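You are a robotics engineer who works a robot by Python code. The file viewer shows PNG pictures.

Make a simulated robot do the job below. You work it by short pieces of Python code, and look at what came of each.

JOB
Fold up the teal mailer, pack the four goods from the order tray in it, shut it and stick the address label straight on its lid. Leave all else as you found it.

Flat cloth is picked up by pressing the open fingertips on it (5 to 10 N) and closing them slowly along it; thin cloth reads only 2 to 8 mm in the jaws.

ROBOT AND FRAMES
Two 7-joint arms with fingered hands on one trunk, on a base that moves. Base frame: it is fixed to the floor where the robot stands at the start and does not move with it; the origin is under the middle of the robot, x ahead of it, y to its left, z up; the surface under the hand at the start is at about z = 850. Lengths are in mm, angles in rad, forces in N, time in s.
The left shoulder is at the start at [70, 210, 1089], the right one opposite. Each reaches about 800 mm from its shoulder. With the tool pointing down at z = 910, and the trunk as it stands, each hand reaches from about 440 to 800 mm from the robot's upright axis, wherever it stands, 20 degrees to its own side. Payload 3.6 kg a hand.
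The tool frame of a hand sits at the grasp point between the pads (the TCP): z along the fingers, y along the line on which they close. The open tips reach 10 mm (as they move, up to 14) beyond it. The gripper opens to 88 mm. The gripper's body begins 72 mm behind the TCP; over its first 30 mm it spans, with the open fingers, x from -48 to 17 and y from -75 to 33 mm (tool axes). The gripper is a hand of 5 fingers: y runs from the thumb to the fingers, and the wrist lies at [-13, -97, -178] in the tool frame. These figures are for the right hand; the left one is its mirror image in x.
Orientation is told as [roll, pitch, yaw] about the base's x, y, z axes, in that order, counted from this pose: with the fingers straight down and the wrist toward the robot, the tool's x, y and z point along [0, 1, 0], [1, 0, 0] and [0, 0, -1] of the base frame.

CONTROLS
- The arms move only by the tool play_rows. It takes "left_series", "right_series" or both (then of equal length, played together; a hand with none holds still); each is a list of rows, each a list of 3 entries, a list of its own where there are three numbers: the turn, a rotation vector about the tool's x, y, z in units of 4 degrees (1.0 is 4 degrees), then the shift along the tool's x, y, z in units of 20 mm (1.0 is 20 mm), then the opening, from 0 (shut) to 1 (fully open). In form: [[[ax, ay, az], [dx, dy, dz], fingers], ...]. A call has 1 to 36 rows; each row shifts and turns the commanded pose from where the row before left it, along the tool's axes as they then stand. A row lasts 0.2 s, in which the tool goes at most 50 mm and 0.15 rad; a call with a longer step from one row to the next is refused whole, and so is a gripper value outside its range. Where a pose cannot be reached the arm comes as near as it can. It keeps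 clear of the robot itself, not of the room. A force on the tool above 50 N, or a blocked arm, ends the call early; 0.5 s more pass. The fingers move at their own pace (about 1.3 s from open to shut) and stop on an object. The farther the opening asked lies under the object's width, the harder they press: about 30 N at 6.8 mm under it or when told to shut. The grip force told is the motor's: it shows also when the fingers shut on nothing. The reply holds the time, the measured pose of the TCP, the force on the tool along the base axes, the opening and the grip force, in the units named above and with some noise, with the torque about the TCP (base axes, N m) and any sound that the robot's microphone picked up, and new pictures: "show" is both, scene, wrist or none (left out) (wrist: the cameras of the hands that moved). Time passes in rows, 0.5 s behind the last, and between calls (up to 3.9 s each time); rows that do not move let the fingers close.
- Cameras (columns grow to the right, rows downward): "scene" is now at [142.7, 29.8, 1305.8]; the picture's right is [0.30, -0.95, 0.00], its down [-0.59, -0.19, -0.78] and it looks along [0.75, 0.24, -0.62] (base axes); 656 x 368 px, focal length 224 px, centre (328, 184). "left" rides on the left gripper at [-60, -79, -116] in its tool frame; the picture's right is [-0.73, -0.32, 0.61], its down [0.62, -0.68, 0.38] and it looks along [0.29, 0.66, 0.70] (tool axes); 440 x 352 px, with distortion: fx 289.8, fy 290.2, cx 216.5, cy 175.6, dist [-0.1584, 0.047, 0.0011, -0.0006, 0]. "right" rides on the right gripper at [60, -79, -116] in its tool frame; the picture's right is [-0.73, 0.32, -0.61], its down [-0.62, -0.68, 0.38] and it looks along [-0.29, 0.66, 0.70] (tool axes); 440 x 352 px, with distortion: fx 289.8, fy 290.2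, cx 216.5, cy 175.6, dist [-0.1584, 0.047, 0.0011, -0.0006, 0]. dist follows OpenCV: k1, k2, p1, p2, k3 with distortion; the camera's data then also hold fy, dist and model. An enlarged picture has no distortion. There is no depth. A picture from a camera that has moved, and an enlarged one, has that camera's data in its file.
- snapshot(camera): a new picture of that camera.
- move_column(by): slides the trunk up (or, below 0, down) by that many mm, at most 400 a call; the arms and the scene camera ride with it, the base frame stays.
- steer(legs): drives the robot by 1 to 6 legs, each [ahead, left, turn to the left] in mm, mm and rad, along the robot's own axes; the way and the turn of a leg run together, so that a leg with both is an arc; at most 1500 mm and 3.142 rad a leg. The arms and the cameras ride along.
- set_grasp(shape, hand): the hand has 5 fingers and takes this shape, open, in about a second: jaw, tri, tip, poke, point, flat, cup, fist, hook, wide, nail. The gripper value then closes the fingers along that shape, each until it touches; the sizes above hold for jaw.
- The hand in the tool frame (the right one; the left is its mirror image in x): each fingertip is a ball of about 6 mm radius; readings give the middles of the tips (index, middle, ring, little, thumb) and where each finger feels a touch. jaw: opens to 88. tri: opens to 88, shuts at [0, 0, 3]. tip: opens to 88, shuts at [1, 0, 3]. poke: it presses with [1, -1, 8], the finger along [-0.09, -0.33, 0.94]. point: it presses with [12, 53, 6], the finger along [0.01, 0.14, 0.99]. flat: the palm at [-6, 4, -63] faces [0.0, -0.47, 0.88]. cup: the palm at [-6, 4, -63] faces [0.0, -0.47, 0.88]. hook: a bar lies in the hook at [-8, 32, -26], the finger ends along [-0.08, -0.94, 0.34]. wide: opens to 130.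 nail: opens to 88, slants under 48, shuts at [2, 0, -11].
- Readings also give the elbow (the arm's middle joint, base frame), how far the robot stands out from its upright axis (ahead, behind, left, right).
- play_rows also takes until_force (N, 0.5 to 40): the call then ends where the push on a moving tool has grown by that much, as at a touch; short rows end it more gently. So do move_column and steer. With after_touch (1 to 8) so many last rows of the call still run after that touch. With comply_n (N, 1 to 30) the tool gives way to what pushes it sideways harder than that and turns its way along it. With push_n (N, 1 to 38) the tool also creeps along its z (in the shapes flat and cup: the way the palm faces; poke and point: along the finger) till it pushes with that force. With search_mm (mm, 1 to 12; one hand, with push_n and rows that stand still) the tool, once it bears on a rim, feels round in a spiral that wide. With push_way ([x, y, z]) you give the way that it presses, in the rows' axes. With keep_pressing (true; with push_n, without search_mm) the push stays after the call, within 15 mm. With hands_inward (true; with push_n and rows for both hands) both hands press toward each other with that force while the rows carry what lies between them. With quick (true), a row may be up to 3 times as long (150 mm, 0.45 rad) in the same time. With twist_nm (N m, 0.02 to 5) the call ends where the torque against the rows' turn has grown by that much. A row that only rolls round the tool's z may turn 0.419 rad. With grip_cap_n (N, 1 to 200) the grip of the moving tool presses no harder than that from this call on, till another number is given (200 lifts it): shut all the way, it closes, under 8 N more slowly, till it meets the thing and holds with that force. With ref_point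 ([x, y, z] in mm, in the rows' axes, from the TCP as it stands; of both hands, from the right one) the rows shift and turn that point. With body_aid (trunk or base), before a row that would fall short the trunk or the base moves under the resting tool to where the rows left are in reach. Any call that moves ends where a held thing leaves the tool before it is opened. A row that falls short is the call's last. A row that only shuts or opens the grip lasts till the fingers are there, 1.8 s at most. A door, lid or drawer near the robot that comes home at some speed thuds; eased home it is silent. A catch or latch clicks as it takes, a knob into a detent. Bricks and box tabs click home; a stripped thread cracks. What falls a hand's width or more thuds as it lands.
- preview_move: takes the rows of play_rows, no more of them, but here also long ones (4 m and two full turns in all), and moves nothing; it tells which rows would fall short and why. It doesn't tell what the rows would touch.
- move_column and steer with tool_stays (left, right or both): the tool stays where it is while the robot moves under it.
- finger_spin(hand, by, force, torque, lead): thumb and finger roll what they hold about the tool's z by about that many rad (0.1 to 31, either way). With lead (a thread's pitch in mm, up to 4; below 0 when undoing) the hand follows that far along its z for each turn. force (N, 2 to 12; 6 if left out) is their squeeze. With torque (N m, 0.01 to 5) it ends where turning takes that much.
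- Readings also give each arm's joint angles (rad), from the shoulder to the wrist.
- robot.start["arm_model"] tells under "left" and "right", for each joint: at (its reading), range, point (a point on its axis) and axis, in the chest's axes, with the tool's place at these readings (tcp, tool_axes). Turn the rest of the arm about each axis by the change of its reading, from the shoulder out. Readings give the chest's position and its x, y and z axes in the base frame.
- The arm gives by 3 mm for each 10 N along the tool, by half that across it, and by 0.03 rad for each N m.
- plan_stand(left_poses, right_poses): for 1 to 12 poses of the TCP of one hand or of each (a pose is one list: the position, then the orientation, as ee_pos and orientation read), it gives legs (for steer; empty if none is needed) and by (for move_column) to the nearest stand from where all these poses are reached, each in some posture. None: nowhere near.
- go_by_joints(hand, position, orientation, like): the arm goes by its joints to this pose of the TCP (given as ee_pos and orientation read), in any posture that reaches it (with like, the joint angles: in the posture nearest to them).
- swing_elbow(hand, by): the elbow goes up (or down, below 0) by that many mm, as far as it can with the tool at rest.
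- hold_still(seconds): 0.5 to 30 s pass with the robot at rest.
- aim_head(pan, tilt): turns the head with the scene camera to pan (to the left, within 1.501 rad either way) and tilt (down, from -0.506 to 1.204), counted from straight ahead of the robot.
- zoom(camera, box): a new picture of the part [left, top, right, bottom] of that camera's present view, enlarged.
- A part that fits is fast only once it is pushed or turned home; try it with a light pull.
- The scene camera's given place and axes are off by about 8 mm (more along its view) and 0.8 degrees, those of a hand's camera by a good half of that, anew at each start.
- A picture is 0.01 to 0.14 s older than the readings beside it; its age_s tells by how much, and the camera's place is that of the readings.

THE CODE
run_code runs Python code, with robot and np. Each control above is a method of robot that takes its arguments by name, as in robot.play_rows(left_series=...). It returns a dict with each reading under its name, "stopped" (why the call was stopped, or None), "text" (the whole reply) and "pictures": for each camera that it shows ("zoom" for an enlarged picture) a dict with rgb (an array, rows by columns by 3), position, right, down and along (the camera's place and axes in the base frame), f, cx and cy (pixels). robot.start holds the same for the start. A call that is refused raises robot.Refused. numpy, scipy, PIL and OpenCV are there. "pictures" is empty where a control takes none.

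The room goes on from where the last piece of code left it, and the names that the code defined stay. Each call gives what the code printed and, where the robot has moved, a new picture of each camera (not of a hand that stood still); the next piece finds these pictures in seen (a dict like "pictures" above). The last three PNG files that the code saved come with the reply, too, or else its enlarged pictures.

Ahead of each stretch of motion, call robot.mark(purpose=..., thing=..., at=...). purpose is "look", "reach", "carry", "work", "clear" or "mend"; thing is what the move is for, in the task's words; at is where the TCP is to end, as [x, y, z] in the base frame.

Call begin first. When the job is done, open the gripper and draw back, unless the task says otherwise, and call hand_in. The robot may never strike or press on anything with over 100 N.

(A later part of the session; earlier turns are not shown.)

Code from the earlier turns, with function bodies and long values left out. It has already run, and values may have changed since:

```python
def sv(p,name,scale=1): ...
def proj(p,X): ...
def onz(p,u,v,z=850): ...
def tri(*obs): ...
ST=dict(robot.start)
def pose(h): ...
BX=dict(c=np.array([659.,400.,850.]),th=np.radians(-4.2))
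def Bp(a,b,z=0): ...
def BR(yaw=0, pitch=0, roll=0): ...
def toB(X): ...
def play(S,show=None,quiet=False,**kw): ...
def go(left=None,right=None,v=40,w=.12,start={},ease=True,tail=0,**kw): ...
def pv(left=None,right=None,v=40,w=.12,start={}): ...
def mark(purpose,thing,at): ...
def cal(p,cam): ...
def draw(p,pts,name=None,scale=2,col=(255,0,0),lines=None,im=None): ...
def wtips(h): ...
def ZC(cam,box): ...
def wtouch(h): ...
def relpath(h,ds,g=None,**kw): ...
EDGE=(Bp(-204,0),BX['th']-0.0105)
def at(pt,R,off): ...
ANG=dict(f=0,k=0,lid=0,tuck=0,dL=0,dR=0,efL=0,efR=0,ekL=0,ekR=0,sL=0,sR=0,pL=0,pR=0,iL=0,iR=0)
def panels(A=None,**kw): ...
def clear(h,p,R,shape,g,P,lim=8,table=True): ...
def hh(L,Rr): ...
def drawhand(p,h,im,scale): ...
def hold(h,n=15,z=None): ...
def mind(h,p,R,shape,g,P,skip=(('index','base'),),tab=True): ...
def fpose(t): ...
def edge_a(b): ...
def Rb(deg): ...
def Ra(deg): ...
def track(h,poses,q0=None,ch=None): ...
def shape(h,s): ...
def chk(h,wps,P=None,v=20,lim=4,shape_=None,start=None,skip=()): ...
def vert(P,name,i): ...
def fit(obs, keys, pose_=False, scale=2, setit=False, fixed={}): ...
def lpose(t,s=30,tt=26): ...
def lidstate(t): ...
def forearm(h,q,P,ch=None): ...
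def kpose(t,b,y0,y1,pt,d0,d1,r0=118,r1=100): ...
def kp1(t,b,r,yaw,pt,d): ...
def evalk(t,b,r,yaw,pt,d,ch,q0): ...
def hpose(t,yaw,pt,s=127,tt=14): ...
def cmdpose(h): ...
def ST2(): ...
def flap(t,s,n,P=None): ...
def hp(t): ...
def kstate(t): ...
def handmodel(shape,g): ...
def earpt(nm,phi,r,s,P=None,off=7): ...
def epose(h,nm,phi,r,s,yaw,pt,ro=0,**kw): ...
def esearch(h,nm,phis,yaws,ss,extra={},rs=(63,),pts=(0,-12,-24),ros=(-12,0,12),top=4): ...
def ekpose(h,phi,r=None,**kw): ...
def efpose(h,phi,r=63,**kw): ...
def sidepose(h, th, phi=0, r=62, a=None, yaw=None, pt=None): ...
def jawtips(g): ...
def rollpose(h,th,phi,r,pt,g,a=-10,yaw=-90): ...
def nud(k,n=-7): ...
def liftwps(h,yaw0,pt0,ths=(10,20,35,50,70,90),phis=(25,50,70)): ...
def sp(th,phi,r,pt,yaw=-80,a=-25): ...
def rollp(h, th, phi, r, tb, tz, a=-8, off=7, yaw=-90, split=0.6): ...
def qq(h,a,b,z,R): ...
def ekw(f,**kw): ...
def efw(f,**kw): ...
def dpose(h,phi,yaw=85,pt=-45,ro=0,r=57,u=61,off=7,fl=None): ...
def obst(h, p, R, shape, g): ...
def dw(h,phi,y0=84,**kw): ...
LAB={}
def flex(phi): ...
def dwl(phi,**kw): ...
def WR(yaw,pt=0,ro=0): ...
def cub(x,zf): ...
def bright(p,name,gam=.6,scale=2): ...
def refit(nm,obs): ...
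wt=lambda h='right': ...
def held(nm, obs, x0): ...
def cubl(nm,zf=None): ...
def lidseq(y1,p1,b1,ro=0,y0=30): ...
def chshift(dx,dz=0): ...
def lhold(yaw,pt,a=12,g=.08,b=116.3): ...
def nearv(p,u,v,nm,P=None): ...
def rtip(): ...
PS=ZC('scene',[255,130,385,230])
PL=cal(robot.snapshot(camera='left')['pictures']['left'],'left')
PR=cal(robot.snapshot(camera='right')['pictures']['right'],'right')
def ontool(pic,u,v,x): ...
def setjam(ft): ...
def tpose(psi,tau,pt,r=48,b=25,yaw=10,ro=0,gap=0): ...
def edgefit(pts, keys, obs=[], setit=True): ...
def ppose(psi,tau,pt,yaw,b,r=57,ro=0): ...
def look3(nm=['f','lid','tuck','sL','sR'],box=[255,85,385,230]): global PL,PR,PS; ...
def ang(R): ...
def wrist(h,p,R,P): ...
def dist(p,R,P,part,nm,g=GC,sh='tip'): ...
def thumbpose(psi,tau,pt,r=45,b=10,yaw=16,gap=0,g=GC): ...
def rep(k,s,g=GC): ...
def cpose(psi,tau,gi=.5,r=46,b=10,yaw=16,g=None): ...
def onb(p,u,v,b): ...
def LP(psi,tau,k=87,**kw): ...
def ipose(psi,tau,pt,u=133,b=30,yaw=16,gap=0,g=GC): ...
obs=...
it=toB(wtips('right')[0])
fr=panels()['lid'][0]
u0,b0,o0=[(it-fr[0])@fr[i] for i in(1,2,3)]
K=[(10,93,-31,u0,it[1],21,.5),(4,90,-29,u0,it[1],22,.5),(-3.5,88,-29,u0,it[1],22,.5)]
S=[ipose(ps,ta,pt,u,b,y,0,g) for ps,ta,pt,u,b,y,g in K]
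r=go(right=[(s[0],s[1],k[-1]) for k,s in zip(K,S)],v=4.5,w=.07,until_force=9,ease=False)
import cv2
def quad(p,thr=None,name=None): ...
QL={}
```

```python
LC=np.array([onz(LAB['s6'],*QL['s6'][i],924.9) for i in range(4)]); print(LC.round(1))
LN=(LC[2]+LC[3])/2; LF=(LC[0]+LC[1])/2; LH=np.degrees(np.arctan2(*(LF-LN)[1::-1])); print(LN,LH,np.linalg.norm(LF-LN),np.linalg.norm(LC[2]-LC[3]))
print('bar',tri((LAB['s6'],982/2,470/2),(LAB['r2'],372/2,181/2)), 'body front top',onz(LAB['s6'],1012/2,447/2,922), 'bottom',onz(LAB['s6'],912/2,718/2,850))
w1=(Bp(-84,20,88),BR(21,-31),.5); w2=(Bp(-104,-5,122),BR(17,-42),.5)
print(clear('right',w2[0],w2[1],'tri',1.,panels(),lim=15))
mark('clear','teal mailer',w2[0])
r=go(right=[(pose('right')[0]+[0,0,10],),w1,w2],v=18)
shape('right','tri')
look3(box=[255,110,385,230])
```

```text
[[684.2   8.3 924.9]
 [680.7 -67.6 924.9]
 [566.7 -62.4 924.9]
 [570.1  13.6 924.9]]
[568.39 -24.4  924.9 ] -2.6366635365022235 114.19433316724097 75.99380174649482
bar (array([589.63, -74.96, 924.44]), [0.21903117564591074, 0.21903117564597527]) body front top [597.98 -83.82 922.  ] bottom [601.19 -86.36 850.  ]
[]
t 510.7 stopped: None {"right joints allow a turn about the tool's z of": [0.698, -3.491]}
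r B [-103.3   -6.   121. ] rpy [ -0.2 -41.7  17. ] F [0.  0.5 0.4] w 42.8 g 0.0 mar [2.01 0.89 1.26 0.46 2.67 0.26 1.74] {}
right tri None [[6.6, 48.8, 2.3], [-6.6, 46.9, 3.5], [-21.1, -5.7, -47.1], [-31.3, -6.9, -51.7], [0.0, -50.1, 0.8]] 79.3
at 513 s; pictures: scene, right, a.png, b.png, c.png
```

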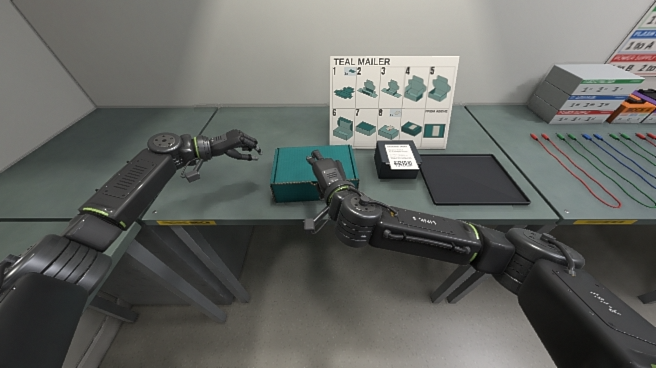

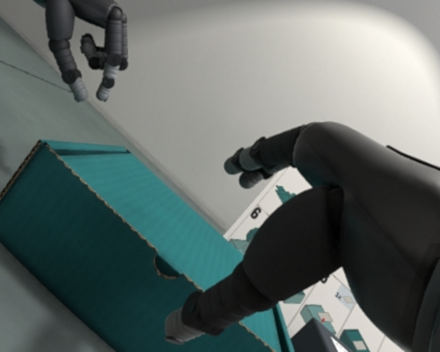

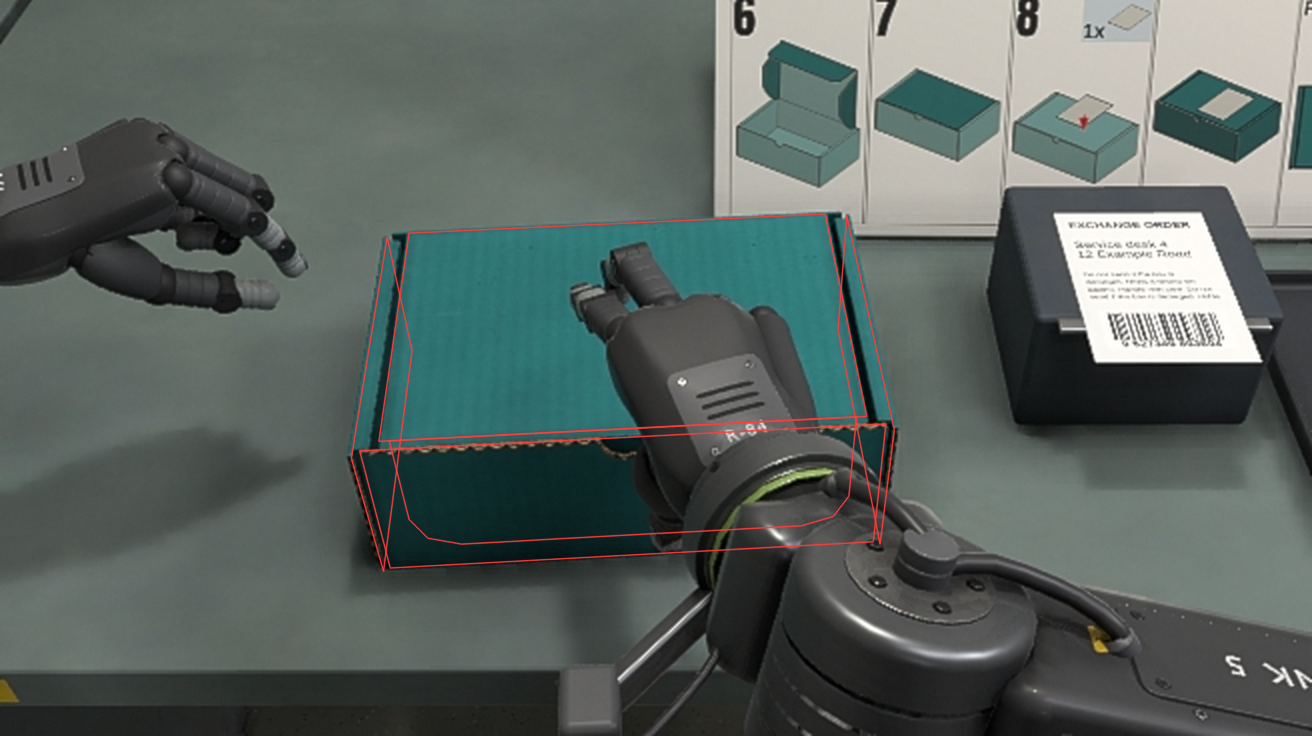

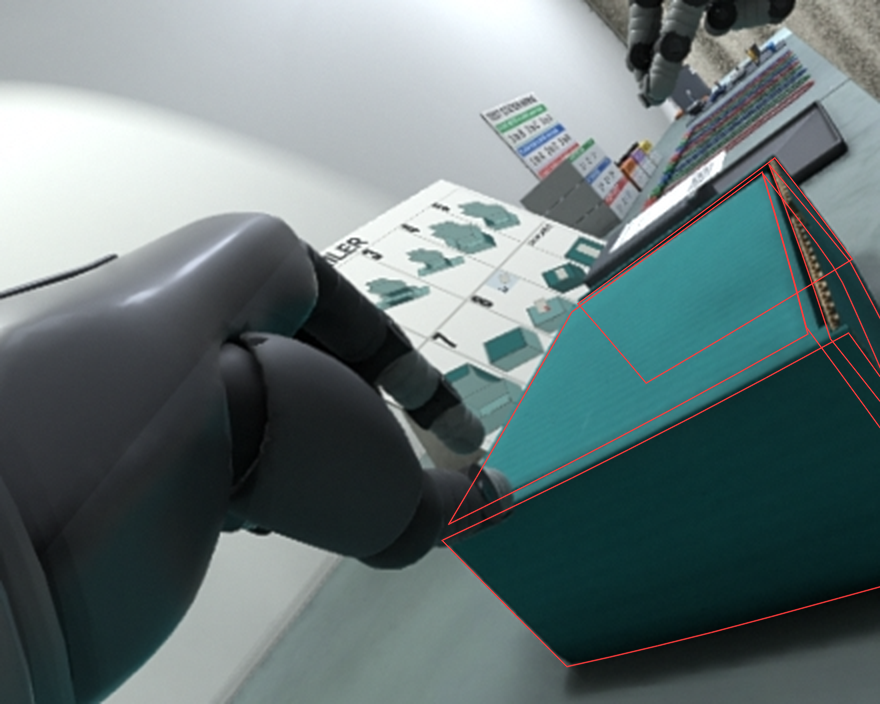

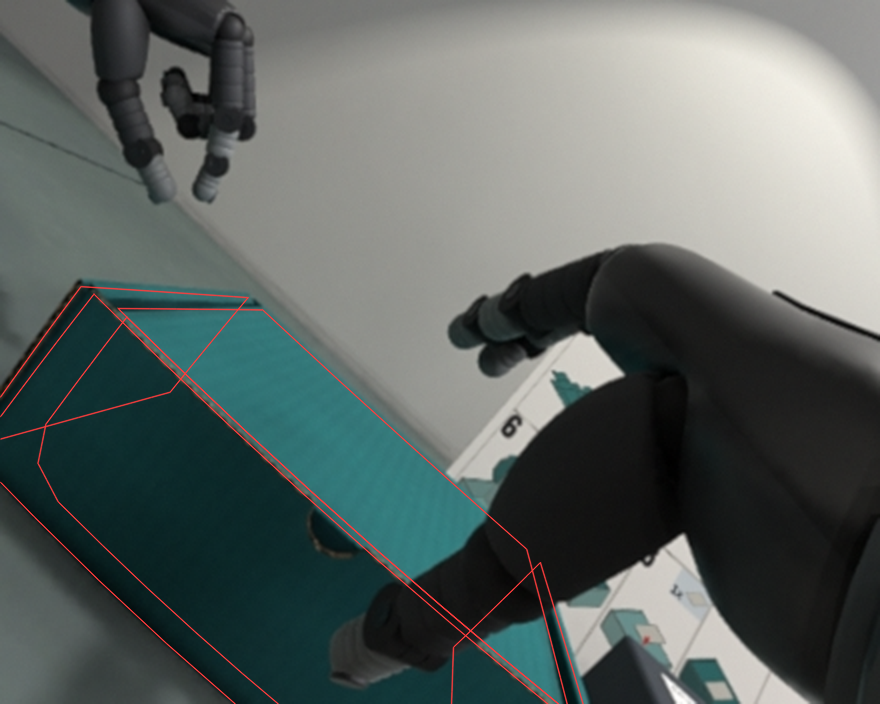

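```python
uL=(LF-LN)/np.linalg.norm(LF-LN); RL=WR(LH,-65); PP=[-.5,-.5,3]
GL=at(LN+13*uL,RL,PP); print(GL)
def wbench(p,R):
    o=[]
    for c,rr in(([-13,-97,-178.],55),([62,-87,-127.],17),([-13,-70,-135.],40)):
        C=p+R@np.array(c); ae=(C-EDGE[0])@np.array([np.cos(EDGE[1]),np.sin(EDGE[1]),0]); o.append(round(float((C[2]-850 if ae>0 else np.hypot(ae,max(C[2]-850,0)))-rr)))
    return o
pre=GL-30*uL+[0,0,2]
wr=[(np.array([505,120,968.]),WR(10,-54),.6),(np.array([524,10,944.]),WR(LH+2,-63),.4),(pre,RL,.36)]
T=chk('right',wr,lim=10)
print([wbench(t[0],t[1]) for t in T[::2]],wbench(GL,RL),clear('right',GL,RL,'tri',.36,panels(),lim=20))
r=pv(right=wr+[(GL,RL,.36)]); print(track('right',[(w_[0],w_[1]) for w_ in wr]+[(GL,RL)])[0])
```

```text
[578.89 -24.39 926.62]
right 15 []
[[177, 182, 156], [168, 171, 147], [157, 159, 137], [146, 146, 126], [132, 129, 113], [115, 108, 95], [93, 84, 73], [69, 59, 51]] [44, 40, 34] []
9 rows: every row is in reach
right fingertips at the last pose, as now bent (base frame): [[601.0, -19.0, 971.0], [601.0, -33.0, 970.0], [532.0, -44.0, 941.0], [526.0, -54.0, 942.0], [557.0, -23.0, 880.0]]
[(0.39, 4, 0, 0.0), (0.49, 6, 0, 0.0), (0.6, 6, 0, 0.0), (0.69, 6, 0, 0.0)]
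at 516 s; pictures: scene
```

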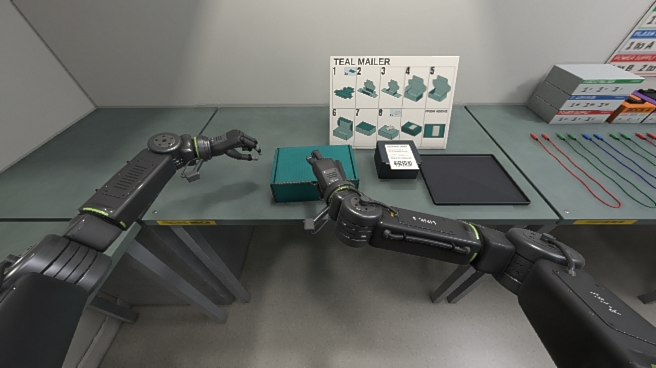

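```python
RL=WR(LH,-75); GL=at(LN+13*uL,RL,PP); pre=GL-30*uL+[0,0,2]
wr=[(np.array([505,120,968.]),WR(10,-58),.6),(np.array([524,10,944.]),WR(LH+2,-72),.4),(pre,RL,.36)]
print(wbench(GL,RL),wbench(pre,RL),EDGE); r=pv(right=wr+[(GL,RL,.36)])
if 'every row' in r['text']:
    mark('reach','address label',GL)
    r=go(right=wr,v=38)
    PR=cal(robot.snapshot(camera='right')['pictures']['right'],'right')
    draw(PR,list(LC)+[LN+13*uL],'a.png',2,col=(255,0,0))
    PS=ZC('scene',[255,110,440,230]); sv(PS,'b.png',2)
```

```text
[21, 14, 8] [50, 38, 29] (array([470.99, 411.23, 850.  ]), np.float64(-0.04486922933688337))
9 rows: every row is in reach
right fingertips at the last pose, as now bent (base frame): [[593.0, -19.0, 973.0], [593.0, -33.0, 973.0], [530.0, -44.0, 932.0], [524.0, -54.0, 932.0], [566.0, -23.0, 876.0]]
t 520.6 stopped: None {"right joints allow a turn about the tool's z of": [2.269, -2.094]}
r B [ -61.3 -255.5   76.5] rpy [  0.2 -74.7  -4. ] F [-0.  -0.3 -0.2] w 32.2 g 0.0 mar [1.76 1.24 1.35 0.78 1.56 0.32 0.85] {}
at 521 s; pictures: scene, right, a.png, b.png
```

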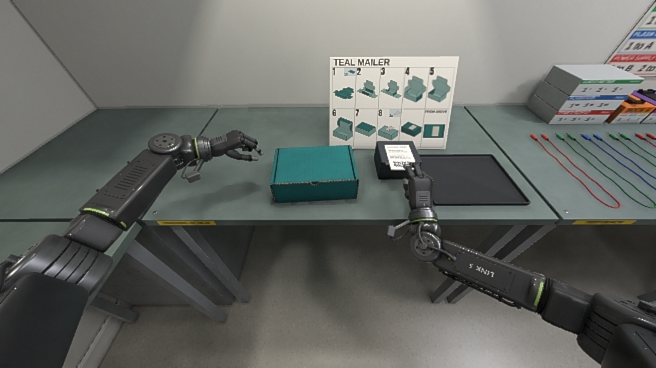

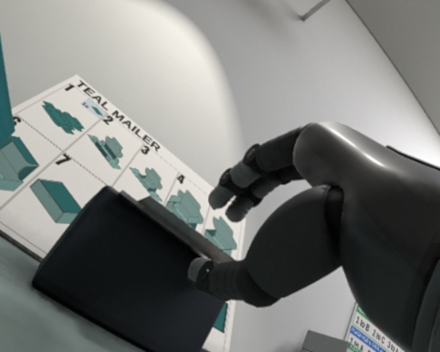

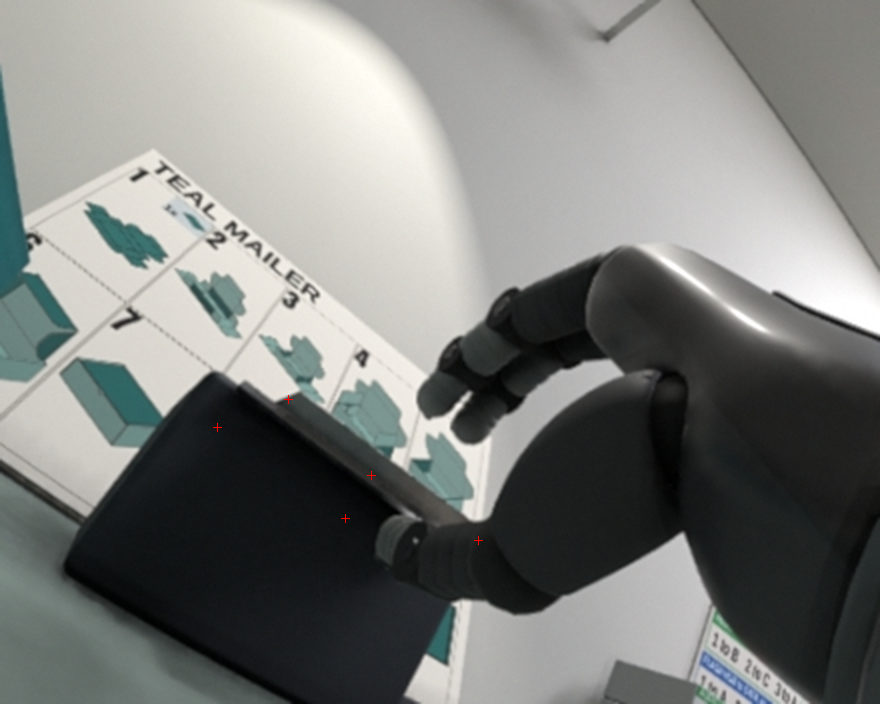

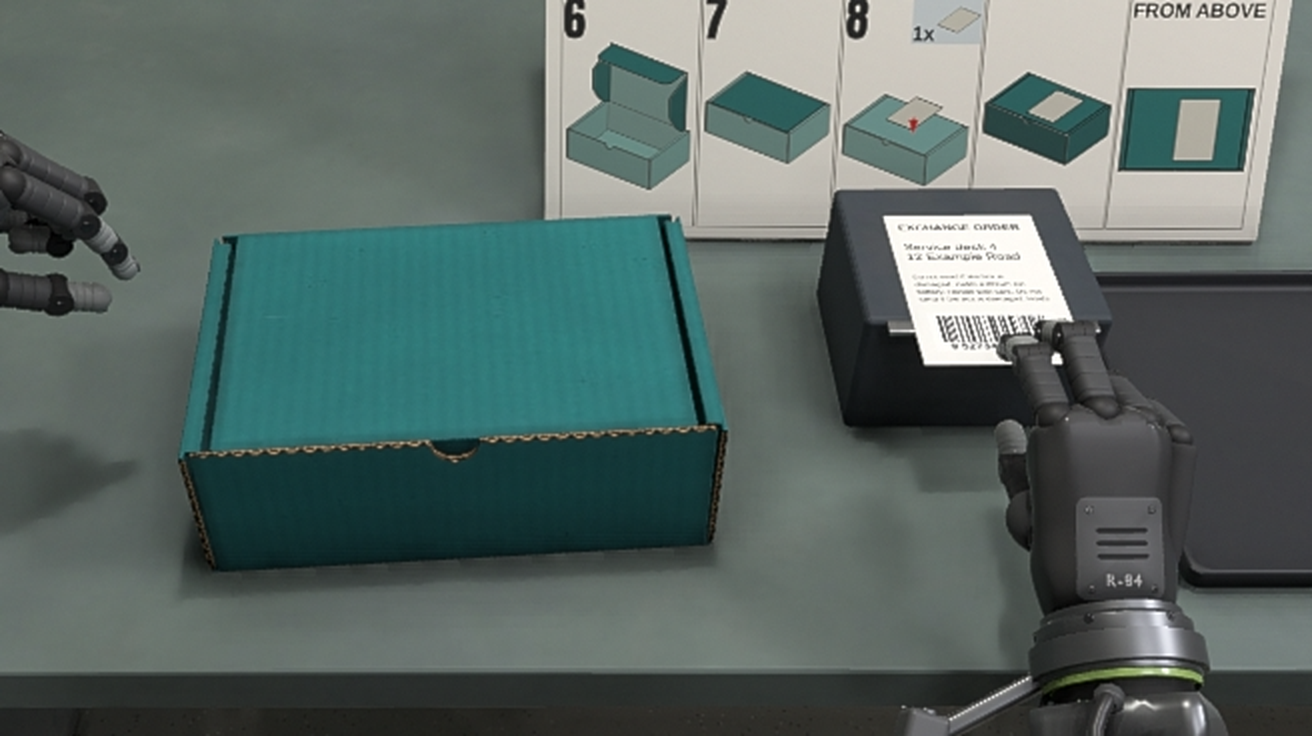

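```python
z=ZC('right',[105,170,245,282]); bright(z,'a.png',.55)
PLID=ZC('scene',[264,138,366,208]); sv(PLID,'b.png',2)
print(pose('right')[0],pre)
```

```text
[547.  -24.1 926.5] [548.66 -22.99 928.16]
at 521 s; pictures: a.png, b.png
```

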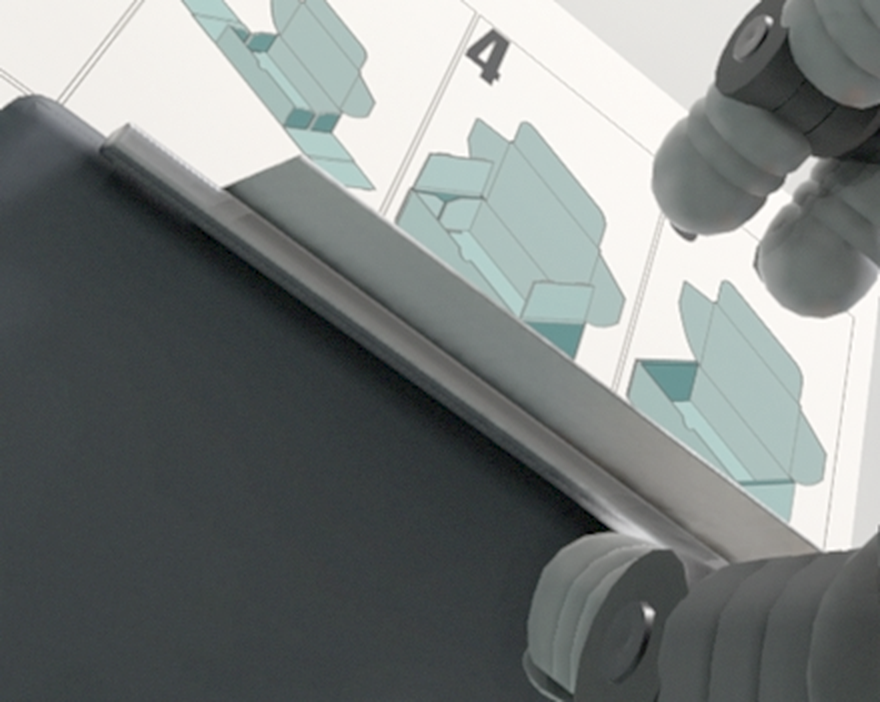

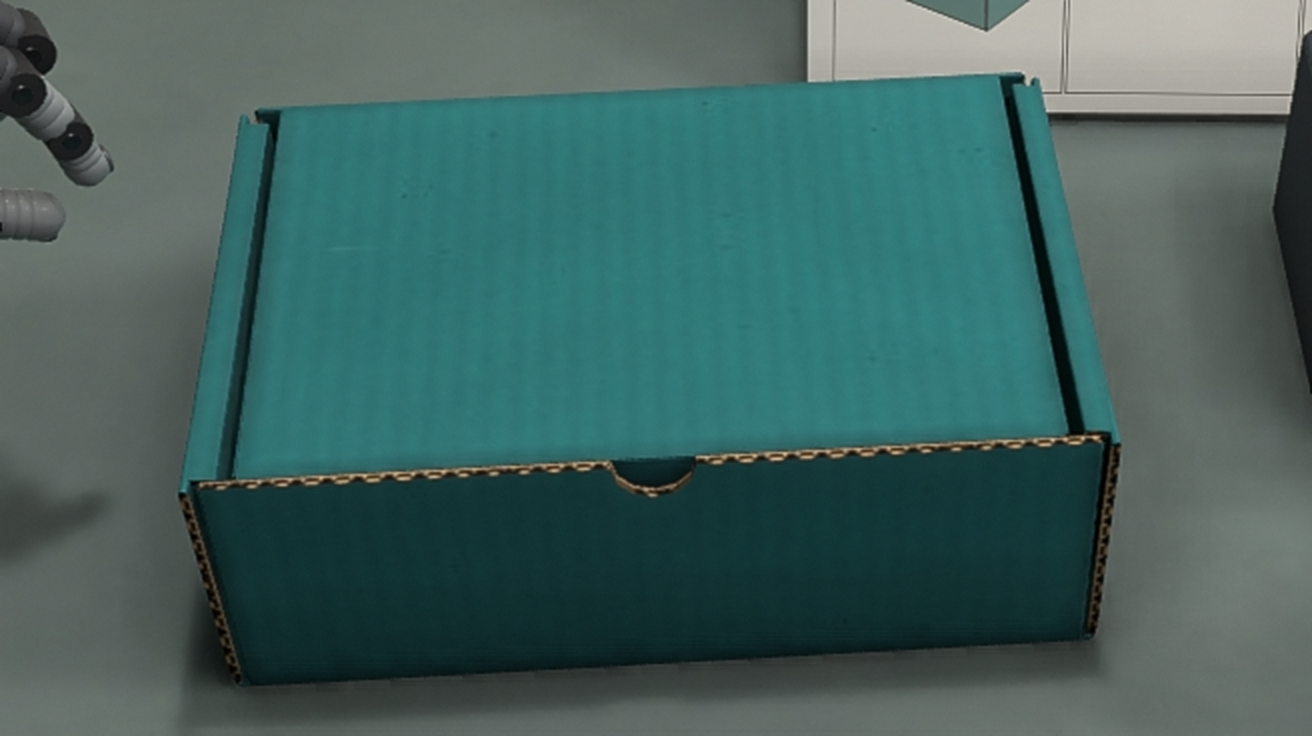

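```python
t=tri((LAB['s6'],*QL['s6'][3]),(z,301/2,157/2)); print(t,LC[3])
# height of near edge where the hand will pinch, from the hand camera alone
def rayat(p,u,v,P0,n):
    d=p['along']+(u/2-p['cx'])/p['f']*p['right']+(v/2-p['cy'])/p['f']*p['down']; return p['position']+d*((P0-p['position'])@n)/(d@n)
for u,v in((301,157),(520,320),(790,522)): print(rayat(z,u,v,LN,uL).round(1))
print('bar left end',tri((LAB['s6'],419/2,473/2),(z,128/2,124/2)))
ANG.update(lid=95,tuck=88)
obs=[(PLID,200,485,'f',1),(PLID,1102,438,'f',2),(PLID,246,684,'f',0),(PLID,1082,638,'f',3),(PLID,184,494,'sL',2),(PLID,245,119,'sL',1),(PLID,1036,82,'sR',2),(PLID,1117,445,'sR',1),(PLID,281,112,'lid',3),(PLID,1000,77,'lid',0)]
fit(obs,['k','f'],pose_=True,setit=True)
for u,v in((281,110),(1000,75),(235,478),(1067,432)): print(toB(onz(PLID,u/2,v/2,850+79.6 if v<200 else 850+76)).round(1))
print(BX,np.degrees(BX['th']))
```

```text
(array([567.03,  13.79, 927.66]), [0.9900638254107373, 0.9900638254106585]) [570.11  13.56 924.9 ]
[570.1  12.1 928.8]
[568.8 -14.8 929.1]
[567.1 -51.9 929.4]
bar left end (array([591.38,  24.7 , 926.52]), [1.1435105164849566, 1.1435105164850148])
{'k': 87.0, 'f': 91.8} pose [-0.62 -0.39  0.05] res mm [0.1 0.3 1.9 0.7 0.8 0.6 0.8 0.7 0.9 1. ]
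[ 79.5 107.6  79.6]
[  80.1 -107.8   79.6]
[-70.  106.8  76. ]
[ -69.2 -106.8   76. ]
{'c': array([601.89, 232.28, 850.  ]), 'th': np.float64(0.023307588749278678)} 1.3354264659602693
at 521 s; pictures: none, as the robot has not moved
```

```python
sn=robot.preview_move(right_series=[[[0,0,0],[0,0,0],.36]]); print(sn['text'])
T=wtips('right'); print(np.round(T,1)); print([(proj(z,t)*2).round() for t in (T[0],T[1],T[4])], z['position'], pose('right')[0]+pose('right')[1]@np.array([60,-79,-116]))
draw(z,[T[0],T[1],T[4],LC[3],LN],'a.png',2,col=(255,0,0))
```

```text
every row is in reach
right fingertips at the last pose, as now bent (base frame): [[556.0, -17.0, 947.0], [556.0, -32.0, 948.0], [500.0, -42.0, 934.0], [494.0, -52.0, 934.0], [544.0, -23.0, 906.0]]
[[555.5 -17.9 945.9]
 [554.8 -32.5 947. ]
 [499.2 -43.1 933.4]
 [494.  -53.  933.4]
 [543.4 -23.9 904.9]]
[array([696., 190.]), array([808., 270.]), array([590., 626.])] [413.44  47.58 882.25] [417.12  41.86 880.92]
at 521 s; pictures: scene, a.png
```

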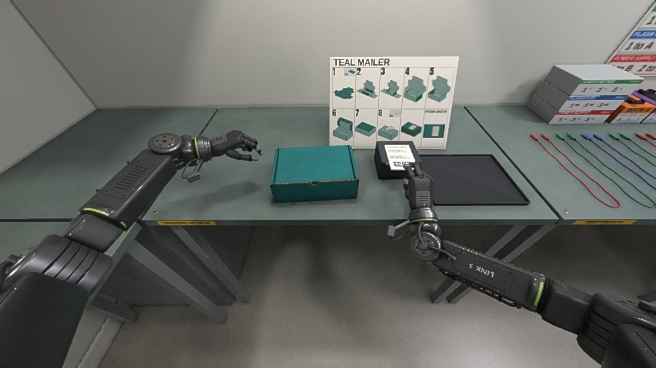

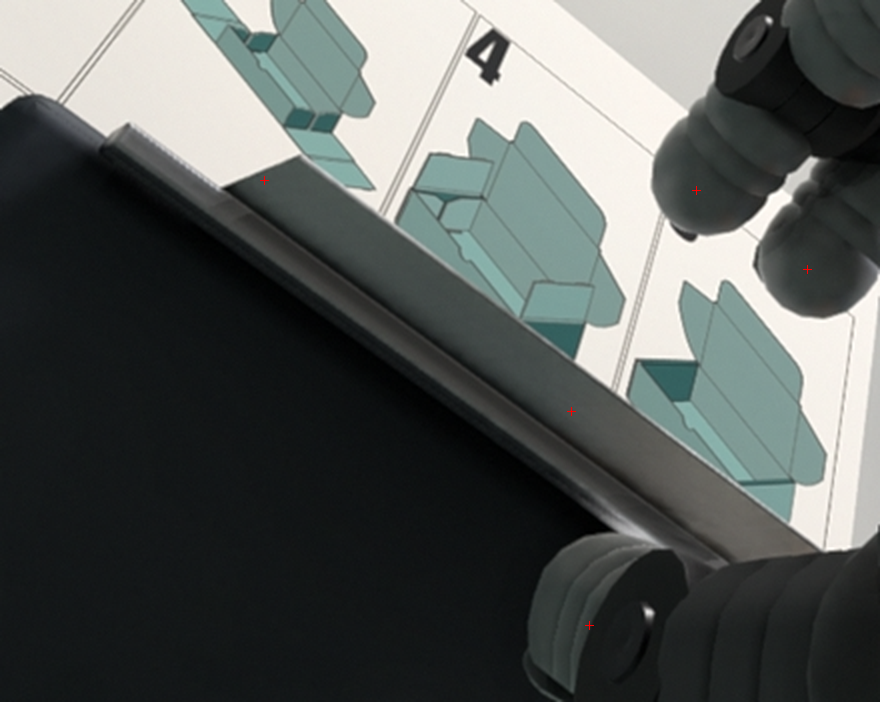

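```python
LN2=LN+[-1.5,0,2.5]; GL=at(LN2+13*uL,RL,PP)
mark('reach','address label',GL)
r=go(right=[(GL,RL,.25)],v=14,start={'right':(pre,RL)},tail=1)
print(pose('right')[0],GL)
r=play({'right_series':[[[0,0,0],[0,0,0],0.]]*2},grip_cap_n=8)
print(ST['right_fingertips'],ST.get('right_touch'),np.round(wtips('right'),1),ST['right_ft_torque'])
z=ZC('right',[105,160,275,296]); bright(z,'a.png',.55)
PS=ZC('scene',[365,130,435,190]); sv(PS,'b.png',2)
```

```text
t 521.7 stopped: None {"right joints allow a turn about the tool's z of": [2.269, -1.571]}
r B [ -33.3 -257.6   77.7] rpy [  0.1 -74.7  -4. ] F [ 0.1 -0.3 -0.4] w 22.4 g 0.0 mar [1.81 1.19 1.37 0.89 1.56 0.38 0.82] {}
[574.6 -26.  927.7] [577.13 -24.37 928.66]
t 523.6 stopped: None {'left_mean force': [-0.01, 0.02, -0.08], 'right_mean force': [0.06, -0.1, 0.31], 'right_touch': [[7.5, -1.1, 3.9], [-8.1, -0.7, 3.6], None, None, [-0.4, -1.8, 0.8]], "right joints allow a turn about the tool's z of": [2.269, -1.571]}
r B [ -32.9 -257.3   77.8] rpy [ -0.1 -74.7  -4.1] F [0.7 0.4 0.4] w 0.1 g 7.8 mar [1.81 1.19 1.37 0.89 1.56 0.38 0.82] {'right_touch': [[7.5, -1.1, 3.9], [-8.1, -0.7, 3.6], None, None, [-0.4, -1.8, 0.8]]}
[[8.1, 3.4, 2.5], [-8.6, 2.6, 3.2], [-20.5, -5.7, -50.4], [-29.7, -7.3, -54.9], [-0.3, -6.9, 1.7]] [[7.5, -1.1, 3.9], [-8.1, -0.7, 3.6], None, None, [-0.4, -1.8, 0.8]] [[578.7 -17.8 930.4]
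 [578.3 -34.5 929.5]
 [523.9 -43.7 935.6]
 [518.7 -52.7 935.2]
 [574.8 -26.  920.7]] [0.0, 0.0, 0.0]
at 524 s; pictures: scene, right, a.png, b.png
```

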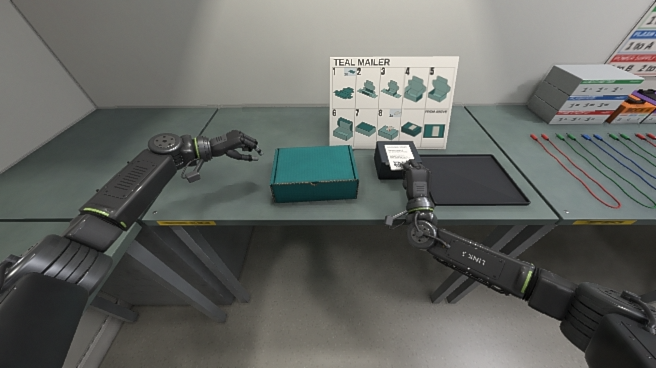

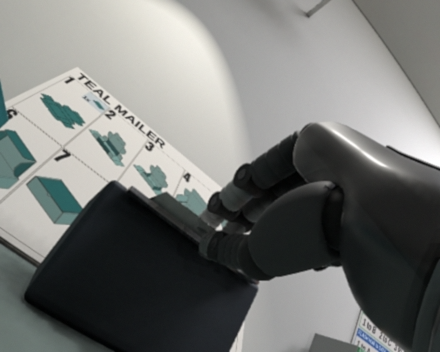

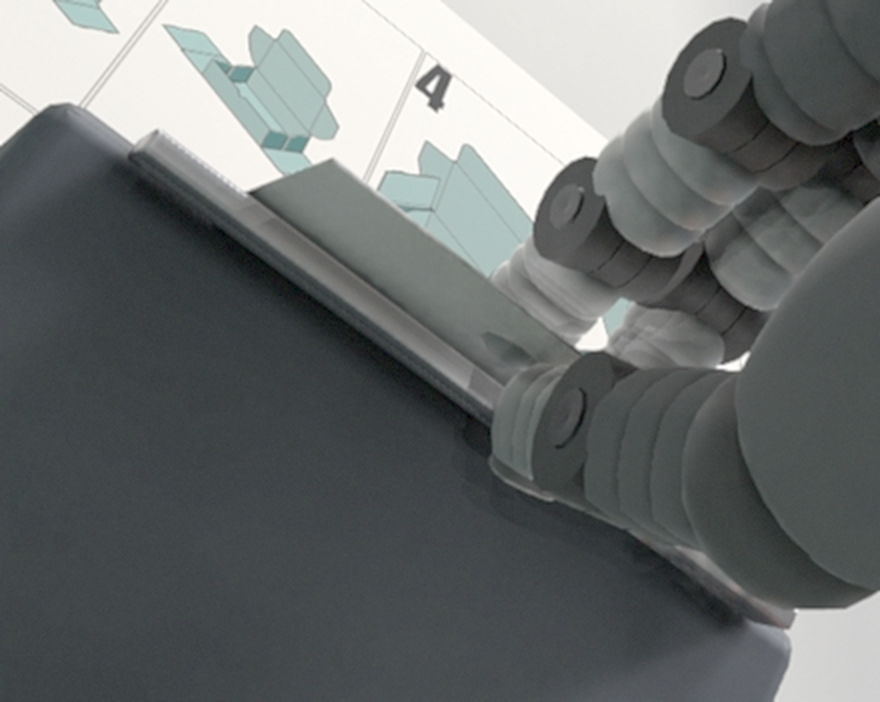

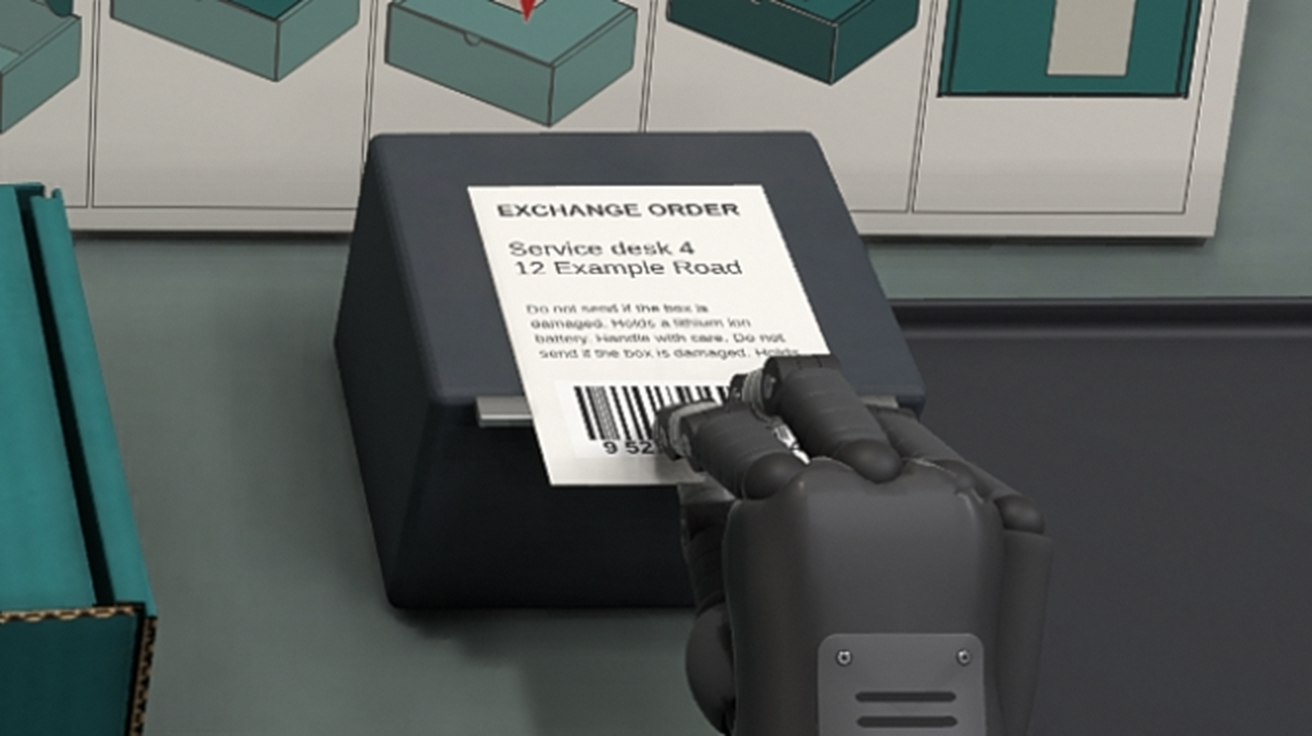

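```python
p,R=pose('right'); mark('carry','address label',p-14*uL+[0,0,14])
r=go(right=[(p-5*uL+[0,0,3],),(p-14*uL+[0,0,14],)],v=4,ease=False,until_force=4.5)
print(ST['right_fingertips'],ST.get('right_touch'))
z=ZC('right',[105,160,275,296]); bright(z,'a.png',.55)
PS=ZC('scene',[365,130,435,190]); sv(PS,'b.png',2)
```

```text
t 525.2 stopped: None {'right_touch': [[7.5, -2.0, 2.7], [-7.9, -2.0, 4.3], None, None, [0.5, -1.5, 1.7]], "right joints allow a turn about the tool's z of": [2.094, -2.094]}
r B [ -45.6 -256.4   90.6] rpy [  0.1 -74.7  -4.1] F [-0.4  0.  -0.1] w 0.1 g 7.5 mar [1.79 1.23 1.39 0.8  1.59 0.37 0.88] {'right_touch': [[7.5, -2.0, 2.7], [-7.9, -2.0, 4.3], None, None, [0.5, -1.5, 1.7]]}
[[7.6, 1.9, 3.1], [-7.5, 2.6, 2.3], [-21.4, -4.0, -55.2], [-31.7, -5.3, -58.6], [-0.3, -6.9, 1.7]] [[7.5, -2.0, 2.7], [-7.9, -2.0, 4.3], None, None, [0.5, -1.5, 1.7]]
at 525 s; pictures: scene, right, a.png, b.png
```

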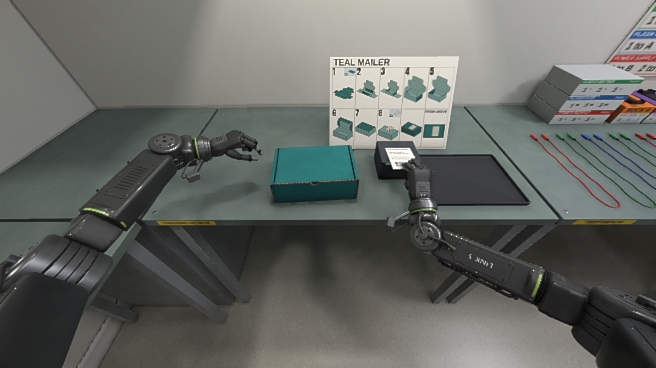

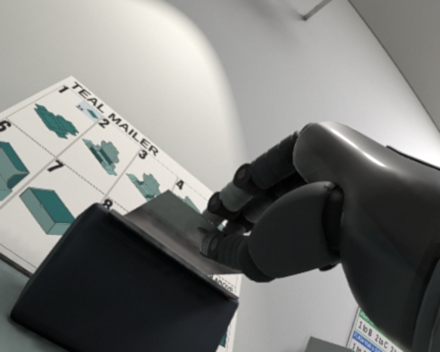

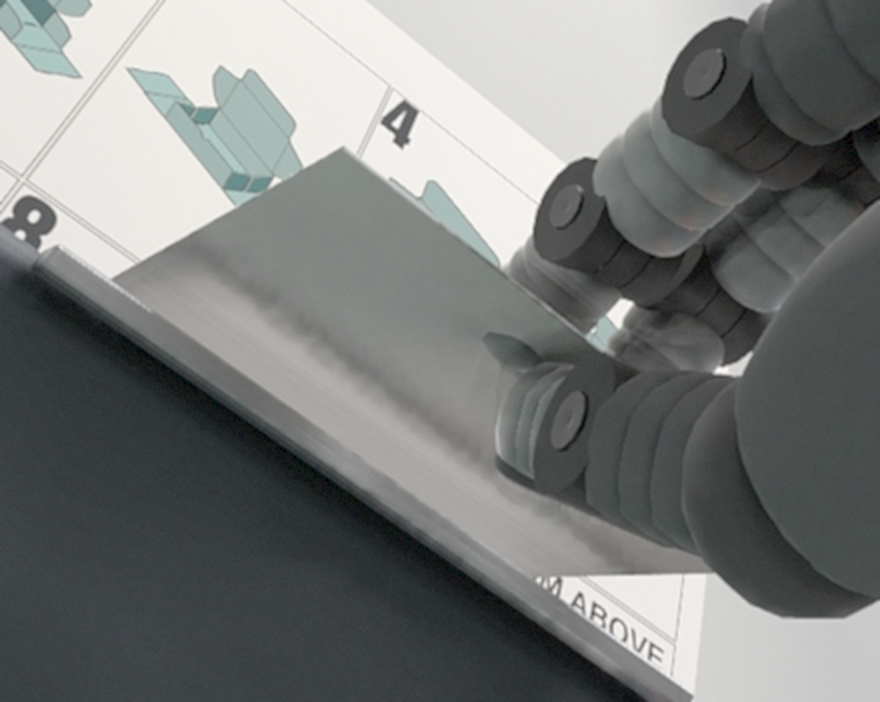

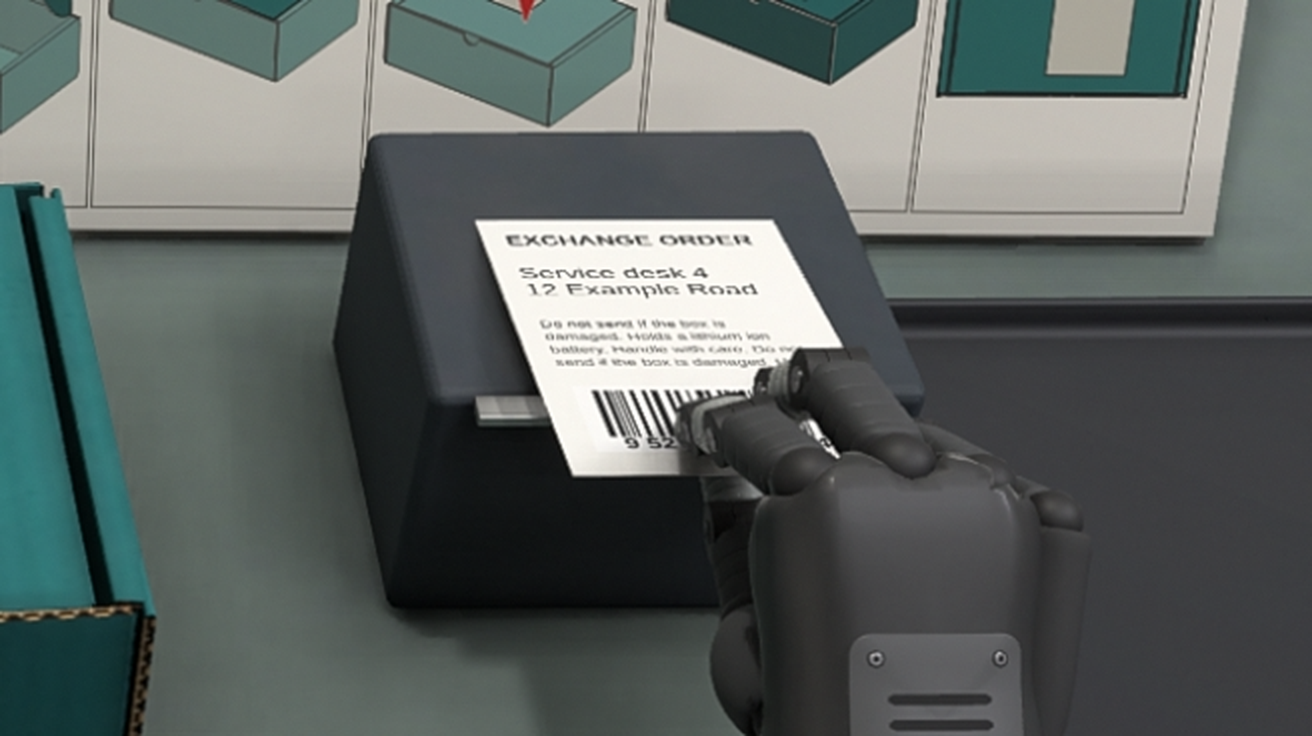

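```python
p,R=pose('right')
wr=[(p+[-2,0,22],WR(LH,-78),0.),(p+[-5,14,52],WR(LH+1,-82),0.)]
mark('carry','address label',wr[-1][0])
r=go(right=wr,v=12,w=.05)
print(ST['right_fingertips'],ST.get('right_touch'))
ZR=ZC('right',[90,150,300,318]); bright(ZR,'a.png',.6)
PS=ZC('scene',[360,120,440,185]); sv(PS,'b.png',2)
```

```text
t 526.9 stopped: None {'right_touch': [[7.4, -0.7, 3.4], [-8.0, -2.2, 2.5], None, None, [0.1, -2.5, 2.0]], "right joints allow a turn about the tool's z of": [2.094, -2.269]}
r B [ -51.7 -240.2  142.7] rpy [ -0.2 -82.2  -2.9] F [0.  0.3 0.1] w 0.1 g 8.3 mar [1.83 1.23 1.39 0.72 1.54 0.32 0.9 ] {'right_touch': [[7.4, -0.7, 3.4], [-8.0, -2.2, 2.5], None, None, [0.1, -2.5, 2.0]]}
[[7.6, 1.9, 3.1], [-7.5, 2.6, 2.3], [-21.4, -4.0, -55.2], [-31.7, -5.3, -58.6], [0.2, -6.4, 1.1]] [[7.4, -0.7, 3.4], [-8.0, -2.2, 2.5], None, None, [0.1, -2.5, 2.0]]
at 527 s; pictures: scene, right, a.png, b.png
```

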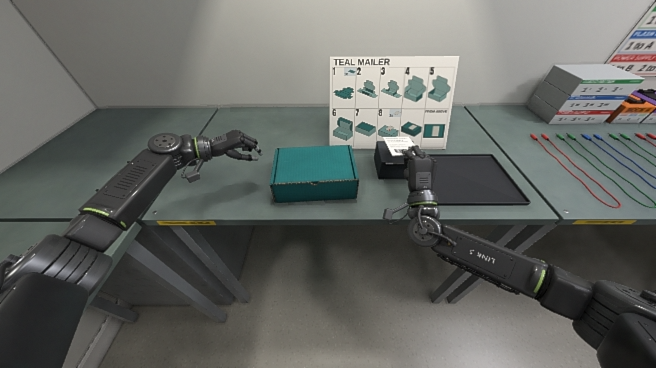

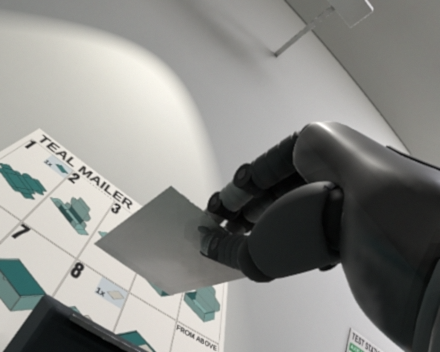

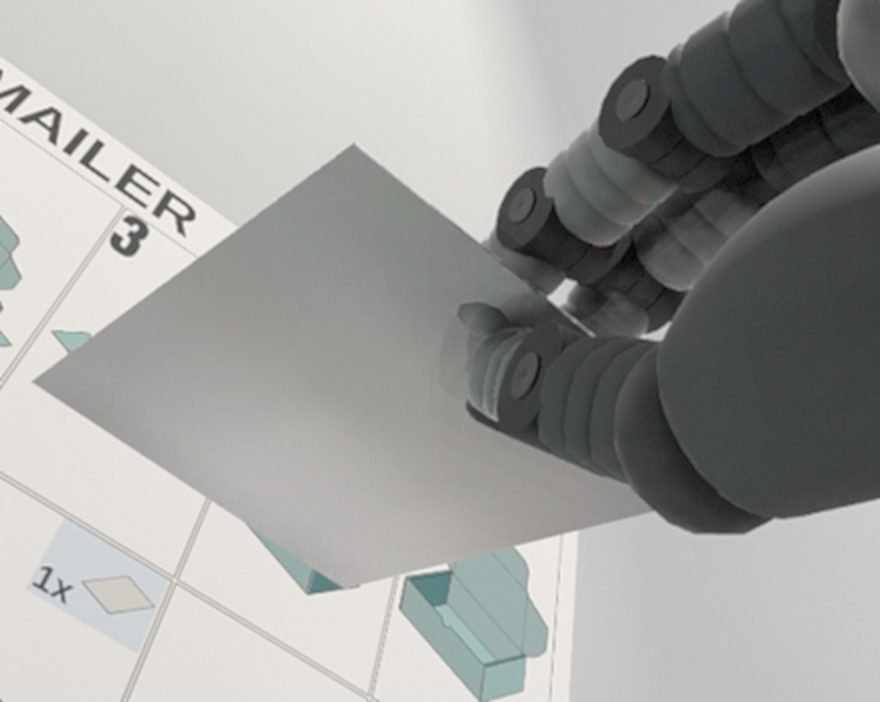

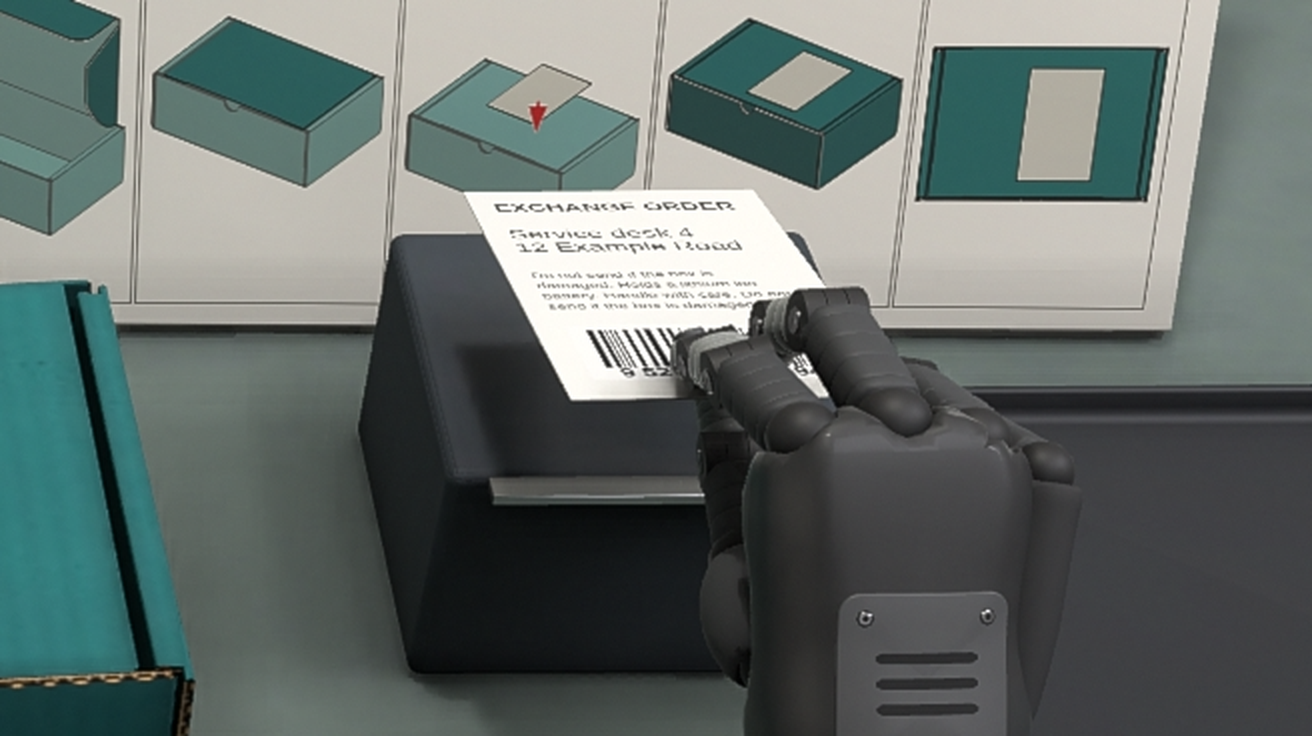

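```python
C1=ZC('scene',[420,118,452,142]); sv(C1,'a.png',2)
C2=ZC('scene',[376,100,452,142]); sv(C2,'b.png',2)
C3=ZC('scene',[326,54,462,130]); sv(C3,'c.png',2)
```

```text
at 527 s; pictures: a.png, b.png, c.png
```

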